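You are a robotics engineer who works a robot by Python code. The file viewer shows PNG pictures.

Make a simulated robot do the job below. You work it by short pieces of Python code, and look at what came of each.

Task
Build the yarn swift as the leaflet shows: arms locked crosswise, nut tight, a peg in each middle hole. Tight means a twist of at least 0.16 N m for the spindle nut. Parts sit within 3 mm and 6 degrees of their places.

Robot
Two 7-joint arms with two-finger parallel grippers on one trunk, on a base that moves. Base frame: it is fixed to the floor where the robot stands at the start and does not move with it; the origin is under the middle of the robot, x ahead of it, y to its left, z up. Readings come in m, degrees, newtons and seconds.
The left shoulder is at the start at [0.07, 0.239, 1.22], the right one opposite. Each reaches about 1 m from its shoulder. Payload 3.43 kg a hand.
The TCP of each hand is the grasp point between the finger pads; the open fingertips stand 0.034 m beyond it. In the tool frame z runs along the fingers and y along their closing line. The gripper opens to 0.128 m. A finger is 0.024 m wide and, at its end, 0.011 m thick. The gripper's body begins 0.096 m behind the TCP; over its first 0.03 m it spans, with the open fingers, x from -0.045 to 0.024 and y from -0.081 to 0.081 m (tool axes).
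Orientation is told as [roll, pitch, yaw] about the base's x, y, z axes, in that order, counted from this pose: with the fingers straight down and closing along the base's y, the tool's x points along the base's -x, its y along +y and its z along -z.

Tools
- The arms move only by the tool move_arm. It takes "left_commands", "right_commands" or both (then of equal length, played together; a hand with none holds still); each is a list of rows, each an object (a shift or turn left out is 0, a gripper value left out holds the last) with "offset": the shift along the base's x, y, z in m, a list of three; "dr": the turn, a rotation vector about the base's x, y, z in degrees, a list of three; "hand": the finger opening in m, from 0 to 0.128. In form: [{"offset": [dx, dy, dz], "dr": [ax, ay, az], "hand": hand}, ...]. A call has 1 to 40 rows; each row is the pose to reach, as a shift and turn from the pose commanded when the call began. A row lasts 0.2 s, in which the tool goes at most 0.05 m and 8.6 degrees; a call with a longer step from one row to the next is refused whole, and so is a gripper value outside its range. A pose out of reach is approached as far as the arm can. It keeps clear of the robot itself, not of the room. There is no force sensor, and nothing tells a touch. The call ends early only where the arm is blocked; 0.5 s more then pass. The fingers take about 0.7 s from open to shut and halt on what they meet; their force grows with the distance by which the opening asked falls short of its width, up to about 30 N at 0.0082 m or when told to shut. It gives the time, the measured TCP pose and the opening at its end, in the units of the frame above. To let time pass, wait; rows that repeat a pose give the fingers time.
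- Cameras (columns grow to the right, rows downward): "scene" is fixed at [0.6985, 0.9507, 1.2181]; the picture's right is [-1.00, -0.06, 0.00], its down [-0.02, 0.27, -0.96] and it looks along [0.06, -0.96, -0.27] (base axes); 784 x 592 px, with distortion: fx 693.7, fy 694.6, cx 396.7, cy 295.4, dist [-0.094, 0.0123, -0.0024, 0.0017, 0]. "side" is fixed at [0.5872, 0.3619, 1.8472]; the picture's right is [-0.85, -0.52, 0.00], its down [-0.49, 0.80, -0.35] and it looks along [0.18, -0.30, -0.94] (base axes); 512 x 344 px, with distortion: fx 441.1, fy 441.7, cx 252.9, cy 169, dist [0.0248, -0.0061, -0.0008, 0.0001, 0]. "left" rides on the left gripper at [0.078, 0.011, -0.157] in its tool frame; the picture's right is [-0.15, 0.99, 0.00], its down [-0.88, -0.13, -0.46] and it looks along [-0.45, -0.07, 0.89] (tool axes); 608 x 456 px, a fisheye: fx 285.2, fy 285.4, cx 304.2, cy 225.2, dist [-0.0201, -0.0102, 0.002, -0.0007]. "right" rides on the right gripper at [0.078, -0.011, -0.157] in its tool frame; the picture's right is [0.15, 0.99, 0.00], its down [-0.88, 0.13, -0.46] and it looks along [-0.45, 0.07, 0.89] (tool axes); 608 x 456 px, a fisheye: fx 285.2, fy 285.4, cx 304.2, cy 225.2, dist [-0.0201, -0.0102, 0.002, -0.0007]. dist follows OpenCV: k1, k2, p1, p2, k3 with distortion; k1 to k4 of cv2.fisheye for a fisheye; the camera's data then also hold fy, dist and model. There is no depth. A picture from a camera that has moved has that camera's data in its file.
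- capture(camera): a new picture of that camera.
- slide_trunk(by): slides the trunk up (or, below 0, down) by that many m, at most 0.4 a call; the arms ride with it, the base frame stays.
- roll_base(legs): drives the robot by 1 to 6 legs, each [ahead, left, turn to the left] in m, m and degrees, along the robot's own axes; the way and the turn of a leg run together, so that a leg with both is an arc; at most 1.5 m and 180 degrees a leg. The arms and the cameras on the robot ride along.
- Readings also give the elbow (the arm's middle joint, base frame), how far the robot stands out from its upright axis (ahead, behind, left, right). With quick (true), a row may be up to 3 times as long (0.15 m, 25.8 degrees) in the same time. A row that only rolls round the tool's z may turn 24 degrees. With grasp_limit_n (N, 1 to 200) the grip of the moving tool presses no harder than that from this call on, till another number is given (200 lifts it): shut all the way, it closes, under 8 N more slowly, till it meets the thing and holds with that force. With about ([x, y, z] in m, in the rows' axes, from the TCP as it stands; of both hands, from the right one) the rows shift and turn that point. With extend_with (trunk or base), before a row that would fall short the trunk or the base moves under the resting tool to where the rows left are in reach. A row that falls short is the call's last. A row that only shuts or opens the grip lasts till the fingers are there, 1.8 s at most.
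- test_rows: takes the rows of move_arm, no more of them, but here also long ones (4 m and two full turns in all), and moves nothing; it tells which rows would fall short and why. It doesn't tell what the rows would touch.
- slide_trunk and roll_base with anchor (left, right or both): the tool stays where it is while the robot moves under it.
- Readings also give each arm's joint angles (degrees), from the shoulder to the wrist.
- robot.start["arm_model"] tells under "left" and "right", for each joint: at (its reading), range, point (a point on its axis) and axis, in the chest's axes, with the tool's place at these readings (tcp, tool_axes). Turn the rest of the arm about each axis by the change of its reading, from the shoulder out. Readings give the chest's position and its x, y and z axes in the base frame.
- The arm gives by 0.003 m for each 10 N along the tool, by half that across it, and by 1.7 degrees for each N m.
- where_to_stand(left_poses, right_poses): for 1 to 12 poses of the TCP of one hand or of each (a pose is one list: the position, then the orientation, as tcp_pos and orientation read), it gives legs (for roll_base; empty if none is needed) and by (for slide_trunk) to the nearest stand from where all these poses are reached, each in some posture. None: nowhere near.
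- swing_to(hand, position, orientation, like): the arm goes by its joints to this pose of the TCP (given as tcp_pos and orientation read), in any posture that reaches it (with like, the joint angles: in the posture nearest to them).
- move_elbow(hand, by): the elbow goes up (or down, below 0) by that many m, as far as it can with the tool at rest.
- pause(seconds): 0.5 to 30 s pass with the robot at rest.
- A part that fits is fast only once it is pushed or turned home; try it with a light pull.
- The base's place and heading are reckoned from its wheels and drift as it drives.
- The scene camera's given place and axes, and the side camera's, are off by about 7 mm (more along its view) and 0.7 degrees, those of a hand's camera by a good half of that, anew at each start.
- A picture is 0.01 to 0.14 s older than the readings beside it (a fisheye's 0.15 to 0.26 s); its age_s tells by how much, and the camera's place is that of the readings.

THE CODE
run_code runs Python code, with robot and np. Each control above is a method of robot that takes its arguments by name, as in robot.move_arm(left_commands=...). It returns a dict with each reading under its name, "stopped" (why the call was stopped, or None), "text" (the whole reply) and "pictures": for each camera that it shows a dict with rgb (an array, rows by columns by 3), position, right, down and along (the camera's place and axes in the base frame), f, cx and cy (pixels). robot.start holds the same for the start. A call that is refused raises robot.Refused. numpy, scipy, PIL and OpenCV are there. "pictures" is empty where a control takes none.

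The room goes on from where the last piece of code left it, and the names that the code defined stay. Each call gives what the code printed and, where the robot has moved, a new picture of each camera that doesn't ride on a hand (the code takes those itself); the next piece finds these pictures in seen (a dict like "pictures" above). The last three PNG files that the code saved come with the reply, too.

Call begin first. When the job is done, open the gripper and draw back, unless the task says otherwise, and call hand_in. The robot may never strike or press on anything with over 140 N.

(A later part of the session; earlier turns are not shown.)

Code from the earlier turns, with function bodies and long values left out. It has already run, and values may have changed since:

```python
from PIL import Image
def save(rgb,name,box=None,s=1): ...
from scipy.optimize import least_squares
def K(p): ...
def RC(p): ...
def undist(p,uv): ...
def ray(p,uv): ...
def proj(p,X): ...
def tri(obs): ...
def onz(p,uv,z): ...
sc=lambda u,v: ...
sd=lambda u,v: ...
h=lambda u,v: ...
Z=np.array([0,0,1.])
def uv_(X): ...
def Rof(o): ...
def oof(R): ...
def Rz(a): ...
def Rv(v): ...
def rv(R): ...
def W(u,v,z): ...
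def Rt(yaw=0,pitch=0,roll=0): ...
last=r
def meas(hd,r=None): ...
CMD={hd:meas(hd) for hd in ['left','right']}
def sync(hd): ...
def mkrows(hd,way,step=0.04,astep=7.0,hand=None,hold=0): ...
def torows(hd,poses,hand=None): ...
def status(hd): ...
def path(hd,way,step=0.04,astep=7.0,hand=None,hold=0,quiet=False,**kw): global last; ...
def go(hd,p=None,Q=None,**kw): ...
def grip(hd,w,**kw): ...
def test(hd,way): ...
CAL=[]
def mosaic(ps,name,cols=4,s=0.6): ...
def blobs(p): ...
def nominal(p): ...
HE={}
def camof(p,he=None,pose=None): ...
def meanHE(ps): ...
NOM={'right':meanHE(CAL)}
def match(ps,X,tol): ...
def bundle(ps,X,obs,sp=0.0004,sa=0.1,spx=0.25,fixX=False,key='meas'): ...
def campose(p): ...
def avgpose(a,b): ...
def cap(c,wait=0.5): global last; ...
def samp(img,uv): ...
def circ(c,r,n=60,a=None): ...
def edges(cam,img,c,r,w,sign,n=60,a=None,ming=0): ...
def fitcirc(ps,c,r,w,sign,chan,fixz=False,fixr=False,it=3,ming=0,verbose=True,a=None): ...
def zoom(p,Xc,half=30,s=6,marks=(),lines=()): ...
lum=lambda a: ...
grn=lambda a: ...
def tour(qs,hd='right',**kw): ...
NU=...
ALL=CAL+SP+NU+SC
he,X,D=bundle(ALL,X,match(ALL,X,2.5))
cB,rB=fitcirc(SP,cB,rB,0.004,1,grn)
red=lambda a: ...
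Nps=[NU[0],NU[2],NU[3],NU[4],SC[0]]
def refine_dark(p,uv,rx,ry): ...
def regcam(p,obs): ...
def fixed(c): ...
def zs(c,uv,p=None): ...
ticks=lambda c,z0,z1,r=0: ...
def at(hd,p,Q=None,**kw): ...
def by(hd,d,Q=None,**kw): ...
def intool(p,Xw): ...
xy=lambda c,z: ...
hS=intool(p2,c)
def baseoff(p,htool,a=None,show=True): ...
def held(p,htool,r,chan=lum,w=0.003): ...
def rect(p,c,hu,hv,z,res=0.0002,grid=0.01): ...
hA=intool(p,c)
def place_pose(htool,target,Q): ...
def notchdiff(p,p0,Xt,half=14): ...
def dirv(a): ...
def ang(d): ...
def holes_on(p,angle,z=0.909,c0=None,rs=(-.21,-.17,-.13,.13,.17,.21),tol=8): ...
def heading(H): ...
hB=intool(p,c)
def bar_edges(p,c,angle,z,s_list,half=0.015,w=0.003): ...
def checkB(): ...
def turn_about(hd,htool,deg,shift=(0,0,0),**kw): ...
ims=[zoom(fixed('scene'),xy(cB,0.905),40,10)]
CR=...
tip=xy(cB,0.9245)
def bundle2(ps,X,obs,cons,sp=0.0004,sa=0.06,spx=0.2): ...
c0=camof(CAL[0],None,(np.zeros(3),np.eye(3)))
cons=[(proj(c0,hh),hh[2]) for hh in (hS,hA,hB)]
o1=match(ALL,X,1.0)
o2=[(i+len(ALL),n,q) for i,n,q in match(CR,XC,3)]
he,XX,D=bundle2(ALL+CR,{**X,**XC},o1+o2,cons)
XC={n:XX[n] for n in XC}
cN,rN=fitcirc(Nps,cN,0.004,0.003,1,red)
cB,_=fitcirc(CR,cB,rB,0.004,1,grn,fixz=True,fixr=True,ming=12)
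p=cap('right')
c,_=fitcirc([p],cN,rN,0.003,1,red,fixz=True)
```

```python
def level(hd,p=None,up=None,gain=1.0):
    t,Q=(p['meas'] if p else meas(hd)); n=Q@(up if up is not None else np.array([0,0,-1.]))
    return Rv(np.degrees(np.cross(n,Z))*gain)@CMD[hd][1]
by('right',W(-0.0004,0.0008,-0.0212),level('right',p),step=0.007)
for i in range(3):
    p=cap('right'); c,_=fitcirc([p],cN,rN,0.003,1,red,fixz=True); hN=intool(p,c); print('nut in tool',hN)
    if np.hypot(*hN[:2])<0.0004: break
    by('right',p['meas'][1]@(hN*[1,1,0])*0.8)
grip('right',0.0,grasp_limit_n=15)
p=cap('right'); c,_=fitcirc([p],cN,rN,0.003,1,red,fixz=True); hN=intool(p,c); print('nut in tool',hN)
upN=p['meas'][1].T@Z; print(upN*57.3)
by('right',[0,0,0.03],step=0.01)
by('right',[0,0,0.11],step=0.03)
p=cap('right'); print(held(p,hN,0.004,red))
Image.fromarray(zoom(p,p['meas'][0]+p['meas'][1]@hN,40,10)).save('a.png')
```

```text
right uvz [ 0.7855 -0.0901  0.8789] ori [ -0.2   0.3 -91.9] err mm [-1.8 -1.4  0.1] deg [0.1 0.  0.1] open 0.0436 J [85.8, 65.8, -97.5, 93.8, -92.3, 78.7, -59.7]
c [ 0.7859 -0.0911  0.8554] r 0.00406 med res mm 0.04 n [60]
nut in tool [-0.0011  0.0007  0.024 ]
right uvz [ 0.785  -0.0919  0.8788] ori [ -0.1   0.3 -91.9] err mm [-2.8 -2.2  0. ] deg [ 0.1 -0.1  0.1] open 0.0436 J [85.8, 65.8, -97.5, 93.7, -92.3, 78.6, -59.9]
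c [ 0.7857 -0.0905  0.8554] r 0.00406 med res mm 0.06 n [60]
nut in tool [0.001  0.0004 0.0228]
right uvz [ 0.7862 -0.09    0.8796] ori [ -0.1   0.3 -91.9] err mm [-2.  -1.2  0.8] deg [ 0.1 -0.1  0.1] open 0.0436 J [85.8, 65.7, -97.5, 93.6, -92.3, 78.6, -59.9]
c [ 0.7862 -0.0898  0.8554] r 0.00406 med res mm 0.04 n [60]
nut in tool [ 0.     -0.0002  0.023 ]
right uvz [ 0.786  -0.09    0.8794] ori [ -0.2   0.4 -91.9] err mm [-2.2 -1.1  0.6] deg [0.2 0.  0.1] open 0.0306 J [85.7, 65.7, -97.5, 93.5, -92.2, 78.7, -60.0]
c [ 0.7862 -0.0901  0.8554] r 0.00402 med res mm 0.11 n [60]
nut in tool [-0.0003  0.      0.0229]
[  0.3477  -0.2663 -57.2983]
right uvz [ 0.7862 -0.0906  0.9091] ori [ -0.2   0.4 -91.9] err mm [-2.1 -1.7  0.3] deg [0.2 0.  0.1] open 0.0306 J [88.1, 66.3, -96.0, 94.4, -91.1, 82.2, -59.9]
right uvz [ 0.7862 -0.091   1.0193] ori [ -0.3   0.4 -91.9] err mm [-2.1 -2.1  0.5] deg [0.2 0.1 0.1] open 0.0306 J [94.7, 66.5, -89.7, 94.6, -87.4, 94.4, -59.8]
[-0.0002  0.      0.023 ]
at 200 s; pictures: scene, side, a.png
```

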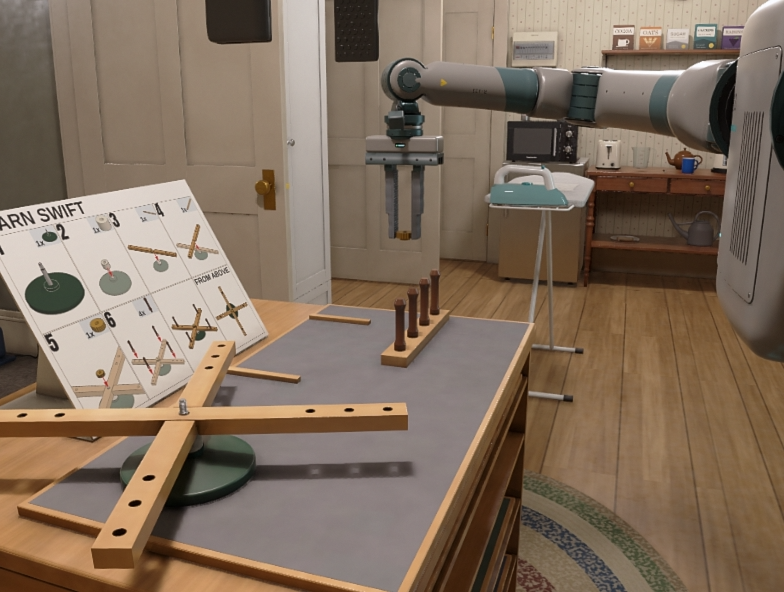

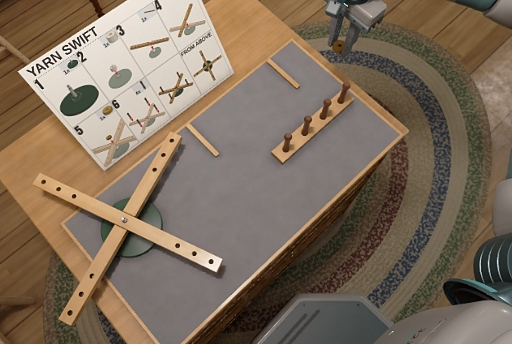

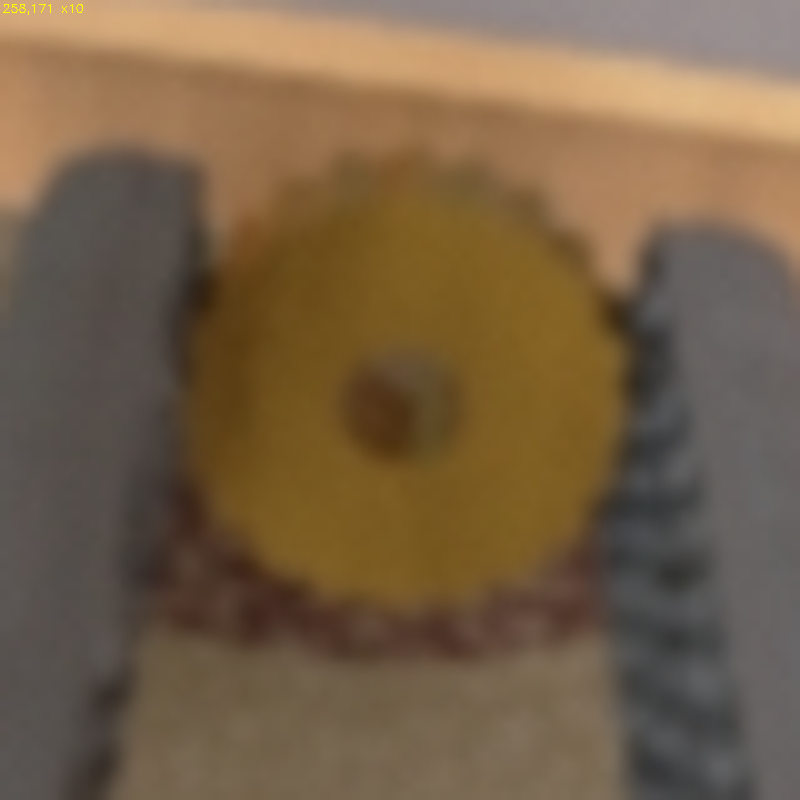

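```python
def locate(p,XL=None,tol=4,verbose=True):
    XL=XL or XC
    if 'blobs' not in p: p['blobs']=blobs(p)
    p.setdefault('meas0',p['meas']); t,Q=p['meas0']
    ob=match([p],XL,tol)
    if len(ob)<2: print('few landmarks',len(ob)); return p['meas']
    A=np.array([XL[o[1]] for o in ob]); B=np.array([o[2] for o in ob])
    f=lambda x:np.r_[(proj(camof(p,None,(t+x[:3]*1e-3,Rv(x[3:])@Q)),A)-B).ravel()/0.2,x[:3]/[1.5,1.5,0.5],x[3:]/[0.07,0.07,1.0]]
    s=least_squares(f,np.zeros(6),loss='soft_l1',f_scale=2); x=s.x
    p['meas']=(t+x[:3]*1e-3,Rv(x[3:])@Q)
    if verbose: print('locate n',len(ob),'corr',uv_(x[:3]).round(2),x[3:].round(2),'res',(s.fun[:-6].std()*.2).round(2))
    return p['meas']
hN=np.array([-0.0002,0,0.0233]); hNb=hN+[0,0,0.0145]
go('right',W(0.80,0.25,1.03),Rt(-40))
at('right',xy(cB,1.01),Rt(50))
at('right',xy(cB,0.9245+0.0378+0.004),step=0.012)
def checkN():
    p=cap('right'); t,Q=locate(p); hw=t+Q@hNb
    c,_=fitcirc([p],cB,rB,0.004,1,grn,fixz=True,fixr=True,ming=12,verbose=False)
    print('spindle-nut by holes',(uv_(cB-hw)[:2]*1e3).round(2),'by rim',(uv_(c-hw)[:2]*1e3).round(2),'nut bottom',hw[2].round(4),'tilt',(uv_(Q@upN)[:2]*57.3).round(2))
    return p,xy((cB+c)/2-hw,0)
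p,d=checkN()
s1=fixed('scene')
mosaic([zoom(s1,xy(cB,0.925),40,10,marks=[ticks(cB,0.91,0.96)]),zoom(p,xy(cB,0.93),50,8)],'a.png',2,1)
```

```text
right uvz [0.7989 0.2499 1.0292] ori [  0.    0.  -40.2] err mm [-1.1 -0.1 -0.8] deg [-0.   0.  -0.2] open 0.0306 J [93.8, 33.9, -87.4, 103.0, -86.1, 93.8, -70.6]
right uvz [0.851  0.5212 1.0089] ori [-0.2 -0.1 49.9] err mm [-1.7 -1.2 -1.1] deg [-0.1 -0.2 -0.1] open 0.0306 J [91.7, -3.2, -87.5, 66.4, -89.8, 92.6, -160.2]
right uvz [0.8501 0.5218 0.9664] ori [-0.2 -0.2 49.8] err mm [-2.6 -0.5  0.1] deg [ 0.  -0.3 -0.2] open 0.0306 J [88.5, -3.0, -89.4, 66.9, -92.0, 89.7, -159.9]
locate n 9 corr [ 0.3  -0.85 -0.52] [-0.08 -0.08 -0.02] res 0.11
spindle-nut by holes [-0.06  0.8 ] by rim [0.21 1.05] nut bottom 0.9288 tilt [-0.4  -0.48]
at 208 s; pictures: scene, side, a.png
```

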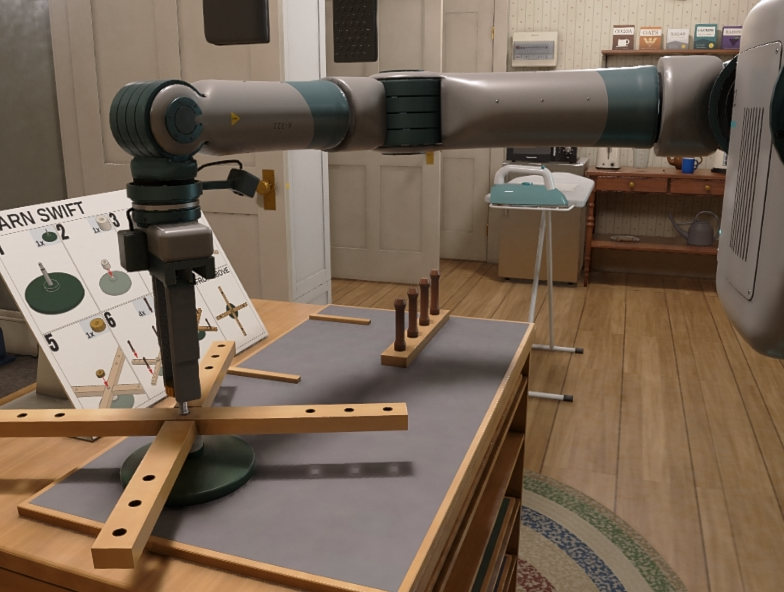

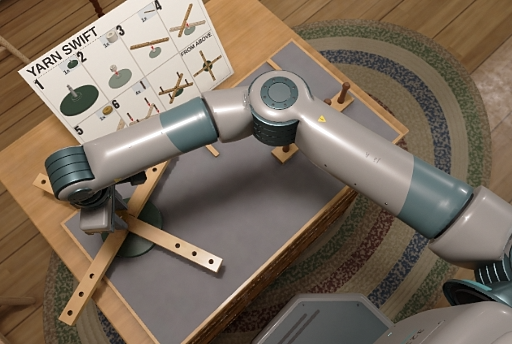

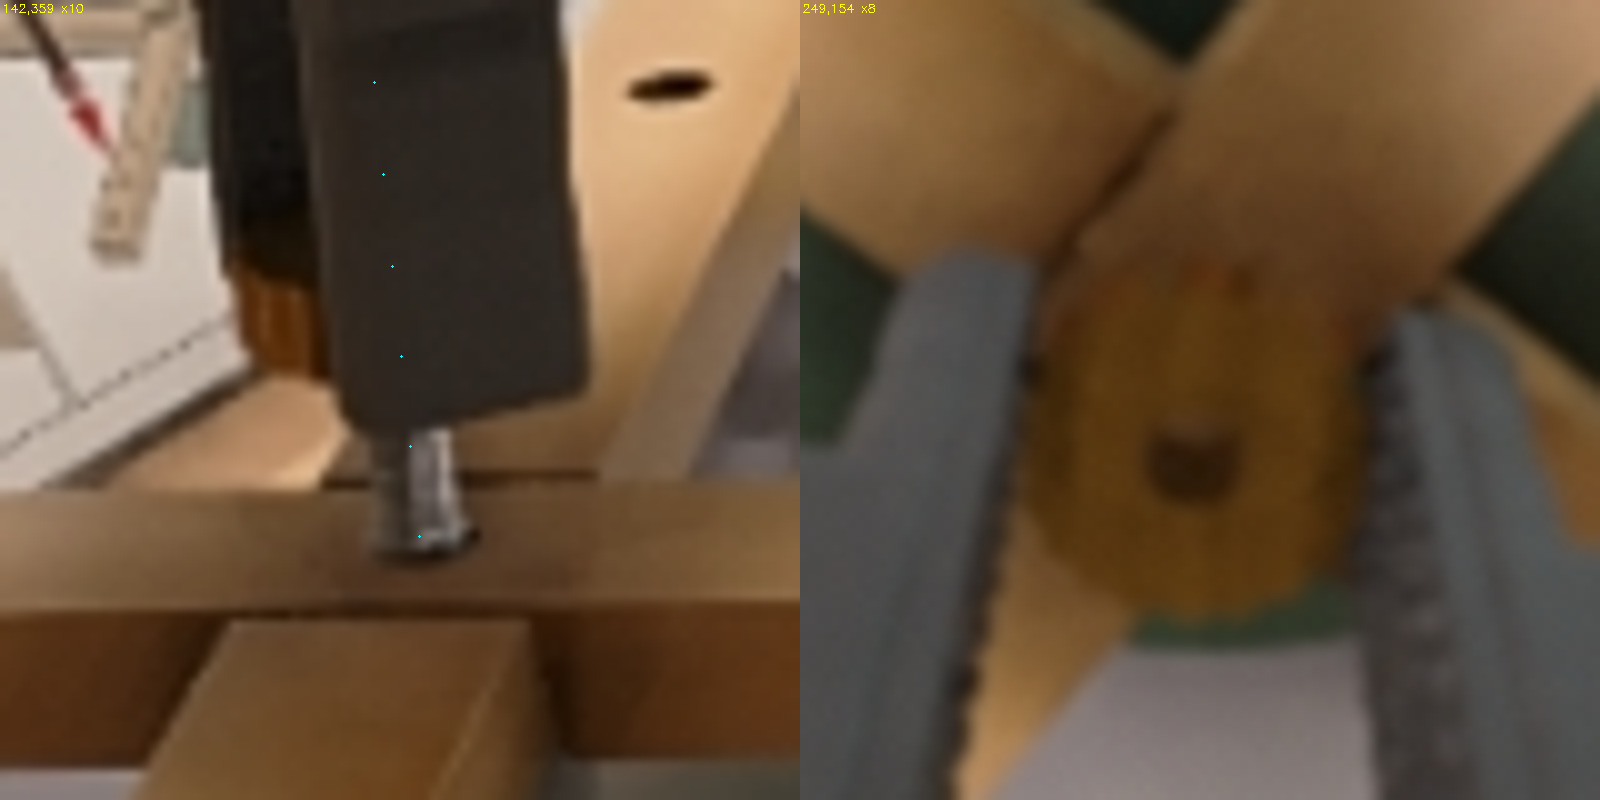

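```python
def locate(p,XL=None,tol=4,verbose=False):
    XL=XL or XC
    if 'blobs' not in p: p['blobs']=blobs(p)
    p.setdefault('meas0',p['meas']); t,Q=p['meas0']; p['meas']=p['meas0']
    ob=match([p],XL,tol)
    if len(ob)<2: print('few landmarks',len(ob)); return p['meas']
    A=np.array([XL[o[1]] for o in ob]); B=np.array([o[2] for o in ob])
    f=lambda x:np.r_[(proj(camof(p,None,(t+x[:3]*1e-3,Rv(x[3:])@Q)),A)-B).ravel()/0.15,x[:3]/[1.5,1.5,1.0],x[3:]/[0.07,0.07,1.0]]
    s=least_squares(f,np.zeros(6),loss='soft_l1',f_scale=2); x=s.x
    p['meas']=(t+x[:3]*1e-3,Rv(x[3:])@Q); p['corr']=x; p['n']=len(ob)
    if verbose: print('locate n',len(ob),'corr',uv_(x[:3]).round(2),x[3:].round(2),'res',(s.fun[:-6].std()*.15).round(2))
    return p['meas']
def checkN(tol=4):
    p=cap('right'); t,Q=locate(p,tol=tol); hw=t+Q@hNb
    c,_=fitcirc([p],cB,rB,0.004,1,grn,fixz=True,fixr=True,ming=12,verbose=False)
    print('off holes',(uv_(cB-hw)[:2]*1e3).round(2),'rim',(uv_(c-hw)[:2]*1e3).round(2),'nut bottom',hw[2].round(4),'z-cmd',round((t[2]-CMD['right'][0][2])*1e3,2),'read',round((p['meas0'][0][2]-CMD['right'][0][2])*1e3,2),'tilt',(uv_(-Q[:,2])[:2]*57.3).round(2),'n',p.get('n'),'dyaw',p['corr'][5].round(2) if 'corr' in p else None,'yaw err',rv(p['meas0'][1]@CMD['right'][1].T)[2].round(2))
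    return p,xy((cB+c)/2-hw,0)
by('right',d-Z*0.001,level('right',p,gain=0.8),quiet=True)
for i in range(4):
    p,d=checkN()
    if np.linalg.norm(d)<0.00035: break
    by('right',d*0.6,quiet=True)
for i in range(6):
    by('right',[0,0,-0.001],quiet=True); p,d=checkN()
    if p['meas'][0][2]-CMD['right'][0][2]>0.001: break
Image.fromarray(zoom(p,xy(cB,0.93),50,8)).save('a.png')
```

```text
off holes [-0.21  0.06] rim [-0.02 -0.08] nut bottom 0.9275 z-cmd -0.02 read 0.03 tilt [0.13 0.16] n 9 dyaw -0.09 yaw err -0.13
off holes [-0.54 -0.03] rim [-0.37  0.05] nut bottom 0.9263 z-cmd -0.17 read 0.06 tilt [0.15 0.18] n 9 dyaw -0.01 yaw err -0.23
off holes [-0.54  0.23] rim [-0.24  0.31] nut bottom 0.9251 z-cmd -0.38 read -0.65 tilt [0.16 0.16] n 9 dyaw -0.05 yaw err -0.2
off holes [-0.5   0.18] rim [-0.22  0.34] nut bottom 0.9252 z-cmd 0.72 read 0.39 tilt [0.15 0.16] n 9 dyaw -0.05 yaw err -0.2
off holes [-0.33  0.06] rim [-0.1  0. ] nut bottom 0.9237 z-cmd 0.15 read 0.12 tilt [0.15 0.17] n 9 dyaw -0.06 yaw err -0.18
off holes [-0.52  0.18] rim [-0.22  0.26] nut bottom 0.9223 z-cmd -0.22 read -0.68 tilt [0.24 0.17] n 9 dyaw -0.02 yaw err -0.22
off holes [-0.5   0.18] rim [-0.24  0.26] nut bottom 0.9212 z-cmd -0.3 read -0.45 tilt [0.25 0.14] n 9 dyaw -0.04 yaw err -0.2
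at 216 s; pictures: scene, side, a.png
```

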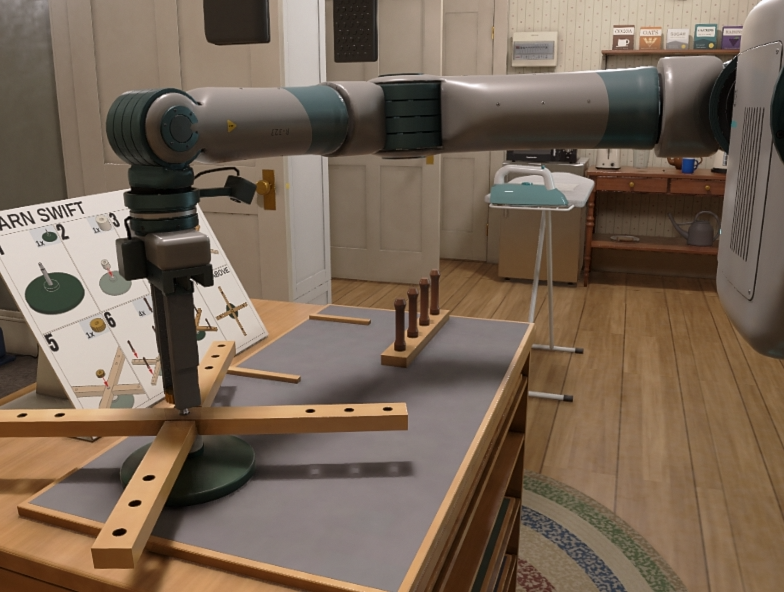

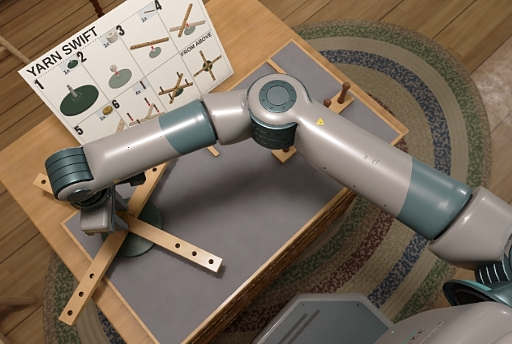

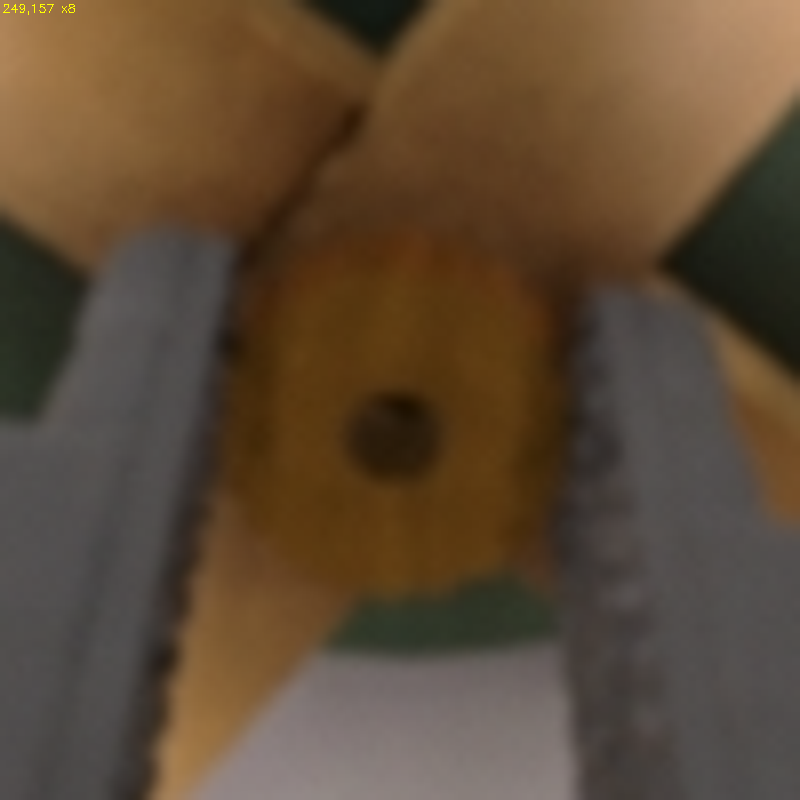

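```python
ims=[]
for i in range(8):
    by('right',[0,0,-0.001],quiet=True); p,d=checkN(); hh=held(p,hN,0.004,red); print('   held',hh)
    if p['meas'][0][2]-CMD['right'][0][2]>0.0011 or abs(hh[0]-hN[0])>0.0005: break
mosaic([zoom(fixed('scene'),xy(cB,0.92),40,10),zoom(p,xy(cB,0.93),50,8)],'a.png',2,1)
```

```text
off holes [-0.53  0.16] rim [-0.38  0.05] nut bottom 0.9205 z-cmd -0.01 read -0.09 tilt [0.22 0.18] n 9 dyaw -0.05 yaw err -0.19
   held [-0.0004 -0.      0.0233]
off holes [-0.34 -0.09] rim [-0.03  0.16] nut bottom 0.9194 z-cmd -0.1 read 0.13 tilt [0.18 0.15] n 9 dyaw -0.04 yaw err -0.2
   held [-0.0004  0.      0.0233]
off holes [-0.2 -0.1] rim [-0.02 -0.08] nut bottom 0.9186 z-cmd 0.13 read -0.13 tilt [0.14 0.17] n 9 dyaw 0.02 yaw err -0.28
   held [-0.0005  0.      0.0233]
off holes [-0.29 -0.  ] rim [0.01 0.17] nut bottom 0.9176 z-cmd 0.14 read 0.63 tilt [0.21 0.19] n 9 dyaw -0.01 yaw err -0.24
   held [-0.0003  0.      0.0233]
off holes [-0.03 -0.  ] rim [0.18 0.13] nut bottom 0.9167 z-cmd 0.16 read 0.08 tilt [0.24 0.2 ] n 9 dyaw -0.01 yaw err -0.23
   held [-0.      0.0001  0.0233]
off holes [-0.03 -0.02] rim [0.29 0.08] nut bottom 0.9167 z-cmd 1.16 read 1.05 tilt [0.22 0.18] n 9 dyaw -0.01 yaw err -0.23
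   held [-0.0001  0.0001  0.0233]
at 222 s; pictures: scene, side, a.png
```

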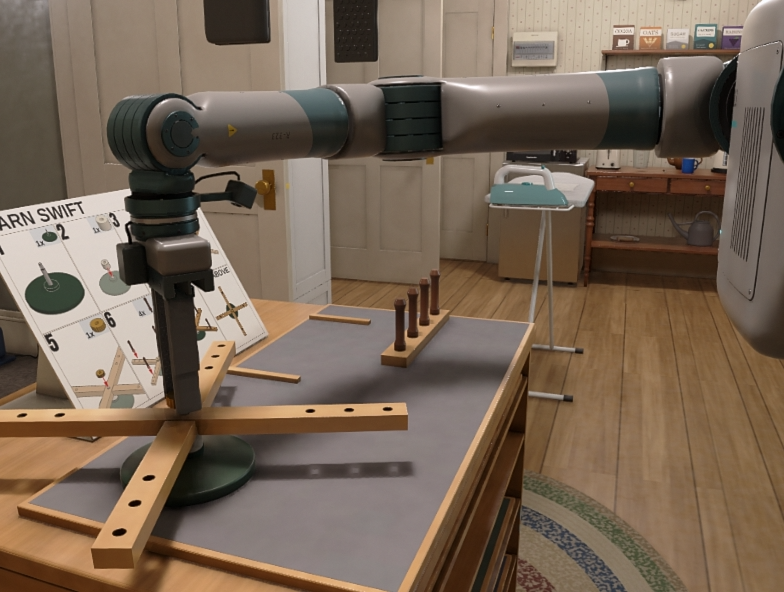

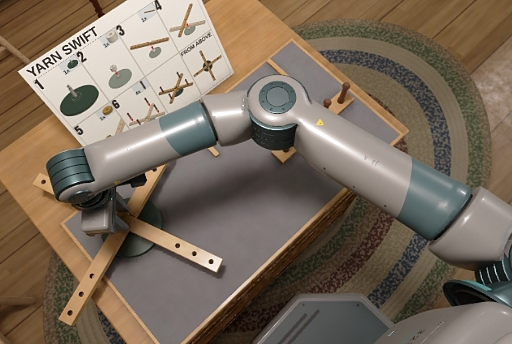

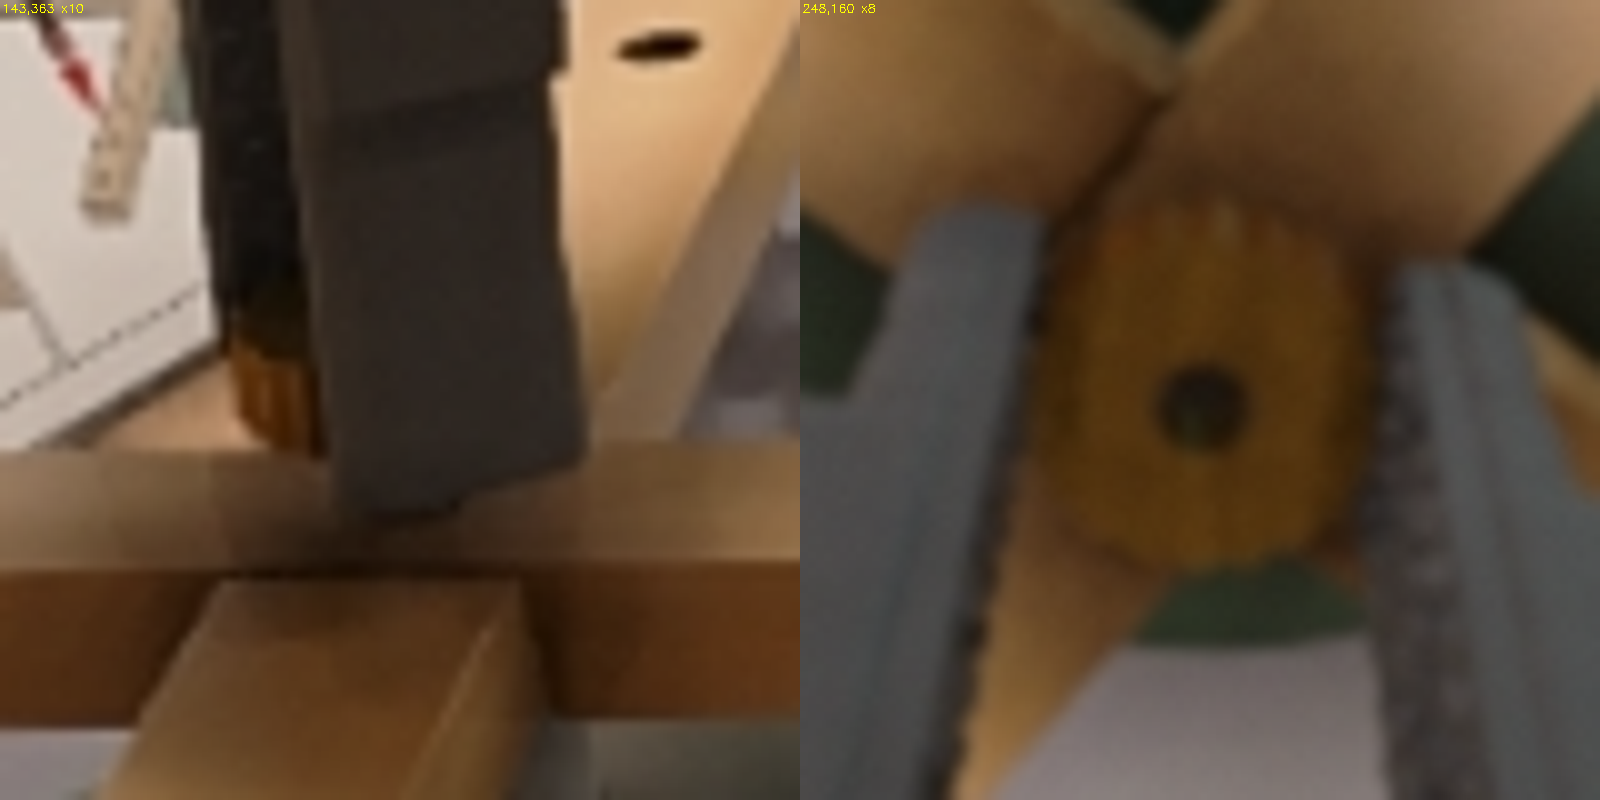

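```python
yawnow=lambda: ang(CMD['right'][1][:,0])-180
by('right',[0,0,-0.0007],quiet=True); p,d=checkN()
ims=[]
for i in range(6):
    turn_about('right',hN*[1,1,0],-54,(0,0,-0.00015),astep=7,quiet=True)
    print('J7',last['right_joint angles'][6],end=' '); p,d=checkN(6)
    ims.append(zoom(p,p['meas'][0]+p['meas'][1]@hN,40,5))
    if abs(p['corr'][5])>1.0: break
mosaic(ims,'a.png',3,1)
```

```text
off holes [-0.02 -0.02] rim [0.22 0.09] nut bottom 0.9167 z-cmd 1.85 read 1.78 tilt [0.2  0.22] n 9 dyaw -0.01 yaw err -0.23
J7 -106.7 off holes [-0.06 -0.14] rim [-0.17 -0.22] nut bottom 0.9161 z-cmd 1.46 read 1.72 tilt [ 0.18 -0.27] n 7 dyaw -0.02 yaw err 0.0
J7 -52.7 off holes [ 0.08 -0.07] rim [-0.01 -0.16] nut bottom 0.9159 z-cmd 1.41 read 1.63 tilt [-0.11 -0.33] n 7 dyaw -0.01 yaw err 0.07
J7 1.5 off holes [-0.03 -0.19] rim [ 0.08 -0.24] nut bottom 0.9157 z-cmd 1.32 read 1.63 tilt [-0.2  -0.15] n 6 dyaw 0.04 yaw err -0.06
J7 55.2 off holes [-0.15 -0.11] rim [-0.13  0.05] nut bottom 0.9155 z-cmd 1.31 read 1.16 tilt [-0.04  0.1 ] n 7 dyaw 0.02 yaw err -0.09
J7 108.7 off holes [-0.54 -0.26] rim [-0.21 -0.14] nut bottom 0.9151 z-cmd 1.09 read 1.3 tilt [0.45 0.12] n 9 dyaw -0.08 yaw err -0.02
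J7 162.5 off holes [-0.37 -0.12] rim [-0.11 -0.13] nut bottom 0.9148 z-cmd 0.86 read 0.8 tilt [ 0.48 -0.05] n 7 dyaw -0.15 yaw err 0.23
at 238 s; pictures: scene, side, a.png
```

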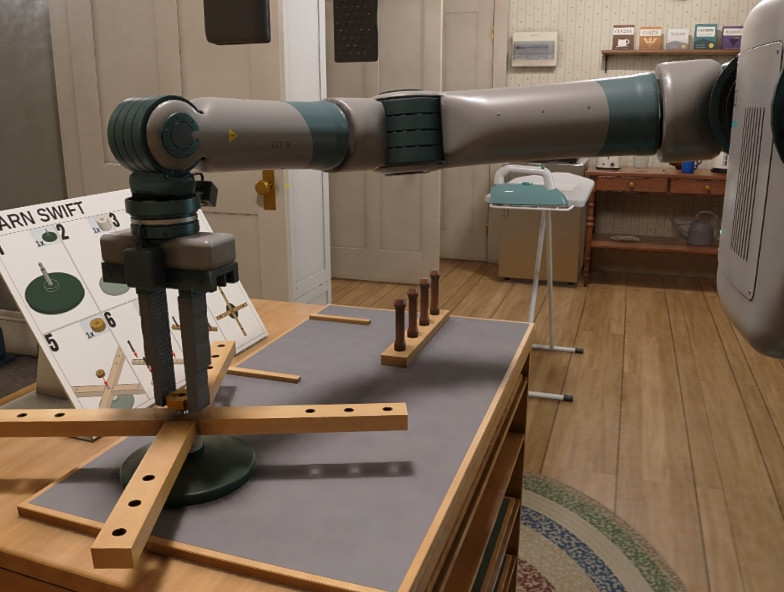

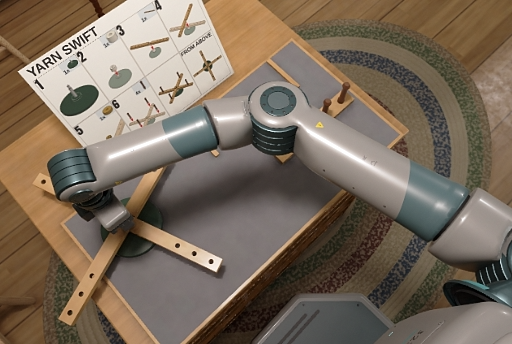

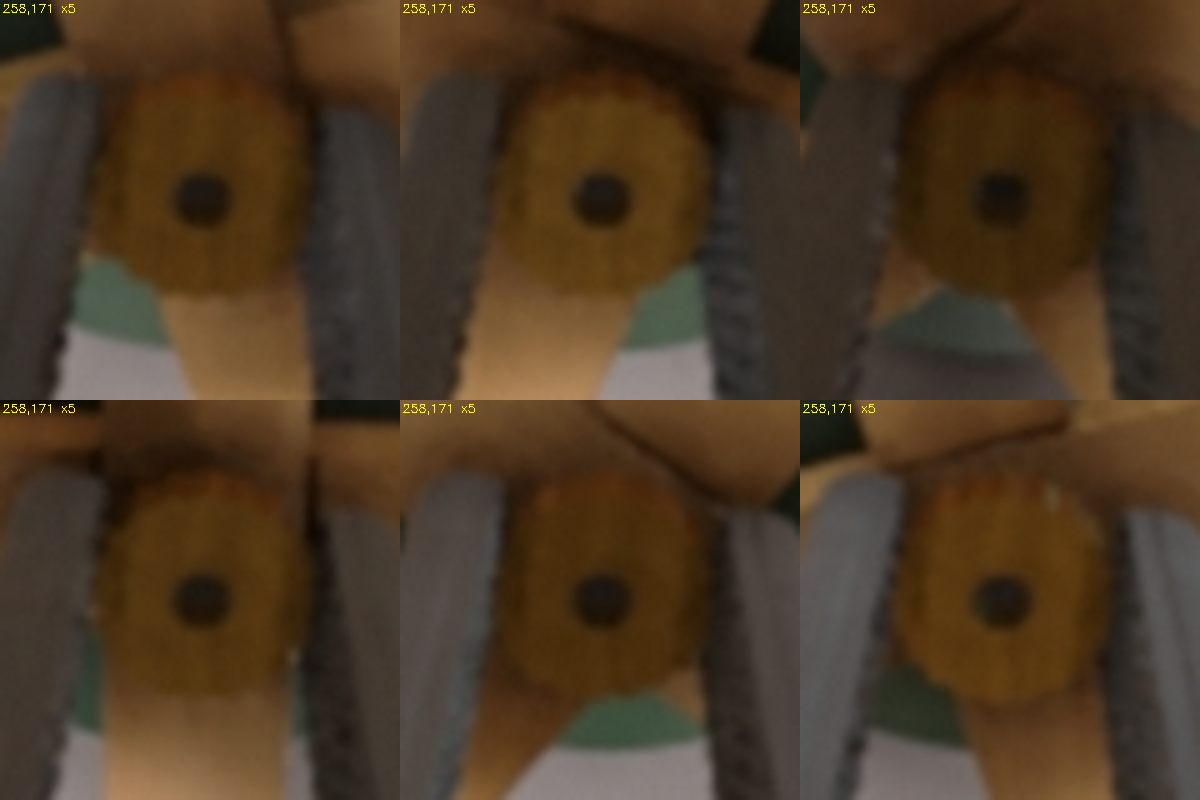

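```python
ZN=0.9148
def rewind(zn,total=324):
    grip('right',0.044,quiet=True)
    turn_about('right',hN*[1,1,0],total/3,(0,0,zn+0.0378-CMD['right'][0][2]),astep=20,quiet=True)
    for i in range(2): turn_about('right',hN*[1,1,0],total/3,astep=20,quiet=True)
    for i in range(3):
        p,d=checkN(6)
        if np.linalg.norm(d)<0.0005: break
        by('right',d*0.6,quiet=True)
    return p
hN=np.array([0,0,0.0233]); hNb=hN+[0,0,0.0145]
def stroke(n=6,da=54,dz=0.0003,force=15):
    grip('right',0.0,grasp_limit_n=force,quiet=True); print('open',last['right_opening'])
    by('right',[0,0,-0.0008],quiet=True)
    p,d=checkN(6); zs_=[(p['meas'][0]+p['meas'][1]@hNb)[2]]; ims=[]
    for i in range(n):
        turn_about('right',hN*[1,1,0],-da,(0,0,-dz),astep=7,quiet=True)
        print('J7',last['right_joint angles'][6],end=' '); p,d=checkN(6); zs_.append((p['meas'][0]+p['meas'][1]@hNb)[2])
        ims.append(zoom(p,p['meas'][0]+p['meas'][1]@hN,40,5))
        if abs(p['corr'][5])>1.0: break
    return zs_,ims
rewind(ZN); zz,ims=stroke(); ZN+=zz[-1]-zz[0]; print('ZN',ZN)
mosaic(ims,'a.png',3,1)
```

```text
off holes [0.04 0.61] rim [0.35 0.77] nut bottom 0.9152 z-cmd 0.43 read 0.61 tilt [ 0.5  -0.09] n 9 dyaw 0.07 yaw err 0.11
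off holes [-0.3  -0.16] rim [-0.08 -0.16] nut bottom 0.9149 z-cmd 0.13 read 0.03 tilt [ 0.51 -0.08] n 9 dyaw 0.01 yaw err 0.09
open 0.0294
off holes [-0.16 -0.23] rim [ 0.06 -0.1 ] nut bottom 0.9148 z-cmd 0.82 read 0.57 tilt [ 0.38 -0.03] n 9 dyaw -0.03 yaw err 0.18
J7 -106.9 off holes [-0.24 -0.14] rim [-0.28  0.  ] nut bottom 0.9144 z-cmd 0.71 read 0.32 tilt [ 0.3  -0.15] n 7 dyaw -0.02 yaw err -0.07
J7 -52.6 off holes [0.02 0.04] rim [0.25 0.38] nut bottom 0.914 z-cmd 0.6 read 1.18 tilt [-0.   -0.01] n 7 dyaw 0.02 yaw err -0.07
J7 1.5 off holes [-0.11 -0.42] rim [-0.14 -0.38] nut bottom 0.9137 z-cmd 0.58 read 0.44 tilt [-0.03  0.  ] n 6 dyaw 0.13 yaw err -0.19
J7 55.1 off holes [-0.38 -0.18] rim [-0.43 -0.07] nut bottom 0.9135 z-cmd 0.74 read 0.99 tilt [0.17 0.18] n 7 dyaw -0.04 yaw err 0.16
J7 108.8 off holes [-0.76 -0.09] rim [-0.34  0.06] nut bottom 0.9132 z-cmd 0.68 read 0.96 tilt [0.46 0.35] n 9 dyaw -0.08 yaw err -0.06
J7 162.7 off holes [-0.34  0.14] rim [-0.27 -0.32] nut bottom 0.9129 z-cmd 0.71 read 0.87 tilt [0.51 0.12] n 7 dyaw -0.06 yaw err -0.18
ZN 0.91289392535383
at 263 s; pictures: scene, side, a.png
```

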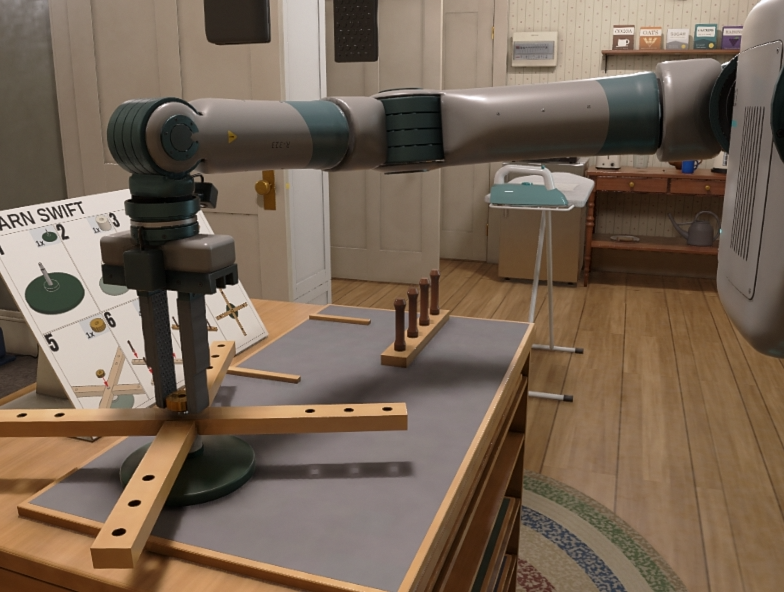

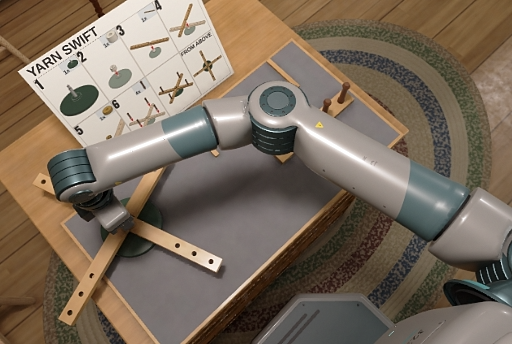

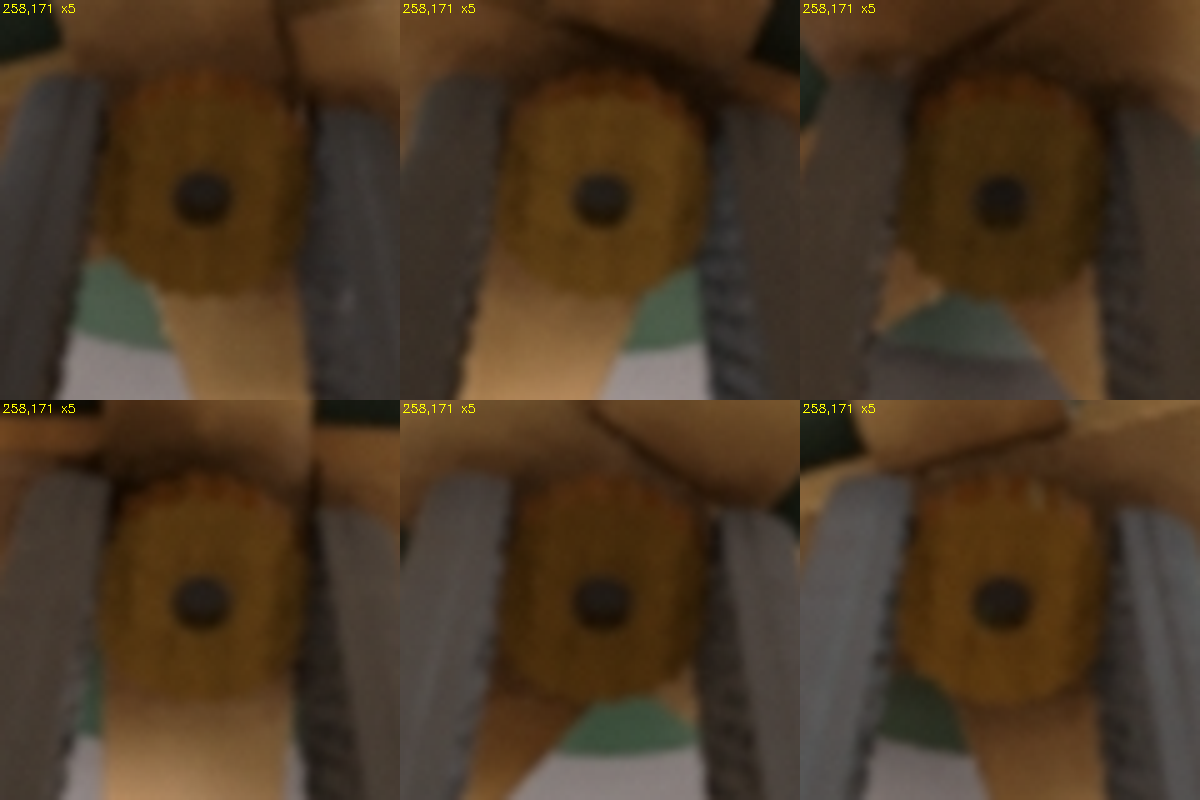

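```python
def stroke(n=18,da=18,dz=0.0001,force=15,regrip=True):
    if regrip:
        grip('right',0.0,grasp_limit_n=force,quiet=True); print('open',last['right_opening'])
        by('right',[0,0,-0.0008],quiet=True)
    p,d=checkN(6); zs_=[(p['meas'][0]+p['meas'][1]@hNb)[2]]; ims=[]
    for i in range(n):
        turn_about('right',hN*[1,1,0],-da,(0,0,-dz),astep=6,quiet=True)
        print('J7',last['right_joint angles'][6],end=' '); p,d=checkN(6); zs_.append((p['meas'][0]+p['meas'][1]@hNb)[2])
        ims.append(zoom(p,p['meas'][0]+p['meas'][1]@hN,30,5))
        if 'corr' not in p or p['n']<4 or abs(p['corr'][5])>0.8: print('CROSS MOVED'); break
    return zs_,ims
rewind(ZN); zz,ims=stroke(); ZN+=zz[-1]-zz[0]; print('ZN',ZN)
mosaic(ims,'a.png',6,1)
```

```text
off holes [-0.75 -0.01] rim [-0.31  0.38] nut bottom 0.9128 z-cmd -0.06 read 0.1 tilt [ 0.32 -0.12] n 9 dyaw 0.01 yaw err 0.14
off holes [ 0.07 -0.56] rim [ 0.36 -0.46] nut bottom 0.9127 z-cmd -0.21 read -0.3 tilt [ 0.29 -0.13] n 9 dyaw 0.01 yaw err 0.09
off holes [ 0.05 -0.55] rim [ 0.32 -0.35] nut bottom 0.9127 z-cmd -0.22 read -0.3 tilt [ 0.3  -0.13] n 9 dyaw 0.01 yaw err 0.09
open 0.0293
off holes [0.14 0.08] rim [0.34 0.2 ] nut bottom 0.9132 z-cmd 1.08 read 0.38 tilt [0.4  0.07] n 8 dyaw -0.01 yaw err 0.05
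J7 -142.8 off holes [0.08 0.05] rim [ 0.12 -0.03] nut bottom 0.9126 z-cmd 0.56 read 0.53 tilt [ 0.28 -0.04] n 7 dyaw -0.05 yaw err 0.03
J7 -125.0 off holes [ 0.15 -0.  ] rim [0.6  0.49] nut bottom 0.9124 z-cmd 0.55 read 0.85 tilt [ 0.25 -0.05] n 7 dyaw 0.01 yaw err 0.06
J7 -106.9 off holes [ 0.14 -0.13] rim [0.31 0.02] nut bottom 0.9123 z-cmd 0.48 read 0.2 tilt [ 0.27 -0.08] n 7 dyaw 0.03 yaw err 0.09
J7 -88.7 off holes [ 0.16 -0.22] rim [ 0.17 -0.24] nut bottom 0.9122 z-cmd 0.49 read 0.66 tilt [-0.08 -0.09] n 6 dyaw 0.04 yaw err 0.09
J7 -70.9 off holes [ 0.26 -0.11] rim [-0.07 -0.45] nut bottom 0.9121 z-cmd 0.53 read 0.97 tilt [ 0.07 -0.05] n 9 dyaw 0.04 yaw err 0.2
J7 -52.7 off holes [ 0.15 -0.22] rim [ 0.3  -0.02] nut bottom 0.9121 z-cmd 0.6 read 0.53 tilt [-0.11 -0.05] n 7 dyaw 0.11 yaw err -0.02
J7 -34.7 off holes [ 0.13 -0.25] rim [ 0.27 -0.36] nut bottom 0.912 z-cmd 0.65 read 1.08 tilt [-0.17 -0.01] n 7 dyaw 0.06 yaw err 0.0
J7 -16.7 off holes [ 0.06 -0.25] rim [ 0.06 -0.52] nut bottom 0.912 z-cmd 0.67 read 0.21 tilt [-0.2   0.08] n 7 dyaw 0.01 yaw err 0.08
J7 1.3 off holes [-0.17 -0.28] rim [-0.3  -0.46] nut bottom 0.9119 z-cmd 0.74 read -0.69 tilt [-0.15  0.2 ] n 6 dyaw 0.11 yaw err 0.01
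J7 19.2 off holes [-0.05 -0.38] rim [-0.16 -0.19] nut bottom 0.9118 z-cmd 0.74 read 0.37 tilt [-0.19  0.21] n 9 dyaw 0.15 yaw err 0.02
J7 37.3 off holes [-0.2  -0.24] rim [-0.37 -0.1 ] nut bottom 0.9119 z-cmd 0.87 read 0.36 tilt [-0.14  0.17] n 7 dyaw 0.02 yaw err 0.19
J7 55.2 off holes [-0.27 -0.15] rim [-0.36 -0.03] nut bottom 0.9118 z-cmd 0.89 read -0.07 tilt [-0.1   0.18] n 7 dyaw 0.1 yaw err 0.0
J7 72.9 off holes [-0.33  0.03] rim [-0.17 -0.05] nut bottom 0.9117 z-cmd 0.91 read 0.28 tilt [-0.    0.14] n 7 dyaw 0.06 yaw err 0.29
J7 90.7 off holes [-0.52  0.08] rim [0.02 0.52] nut bottom 0.9116 z-cmd 0.89 read 0.07 tilt [0.16 0.09] n 6 dyaw -0.03 yaw err 0.21
J7 108.9 off holes [-0.61 -0.18] rim [-0.33 -0.31] nut bottom 0.9115 z-cmd 0.91 read 0.2 tilt [0.23 0.17] n 9 dyaw -0.05 yaw err 0.09
J7 126.8 off holes [-0.51 -0.06] rim [-0.14  0.36] nut bottom 0.9115 z-cmd 0.98 read 0.26 tilt [0.21 0.11] n 7 dyaw 0.01 yaw err 0.14
J7 144.9 off holes [-0.5  -0.03] rim [-0.17  0.25] nut bottom 0.9113 z-cmd 0.94 read 1.05 tilt [0.25 0.03] n 7 dyaw 0.0 yaw err -0.0
J7 162.9 off holes [-0.35 -0.03] rim [-0.24 -0.01] nut bottom 0.9112 z-cmd 0.93 read 0.89 tilt [ 0.18 -0.03] n 7 dyaw -0.01 yaw err 0.01
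ZN 0.9109371943342531
at 300 s; pictures: scene, side, a.png
```

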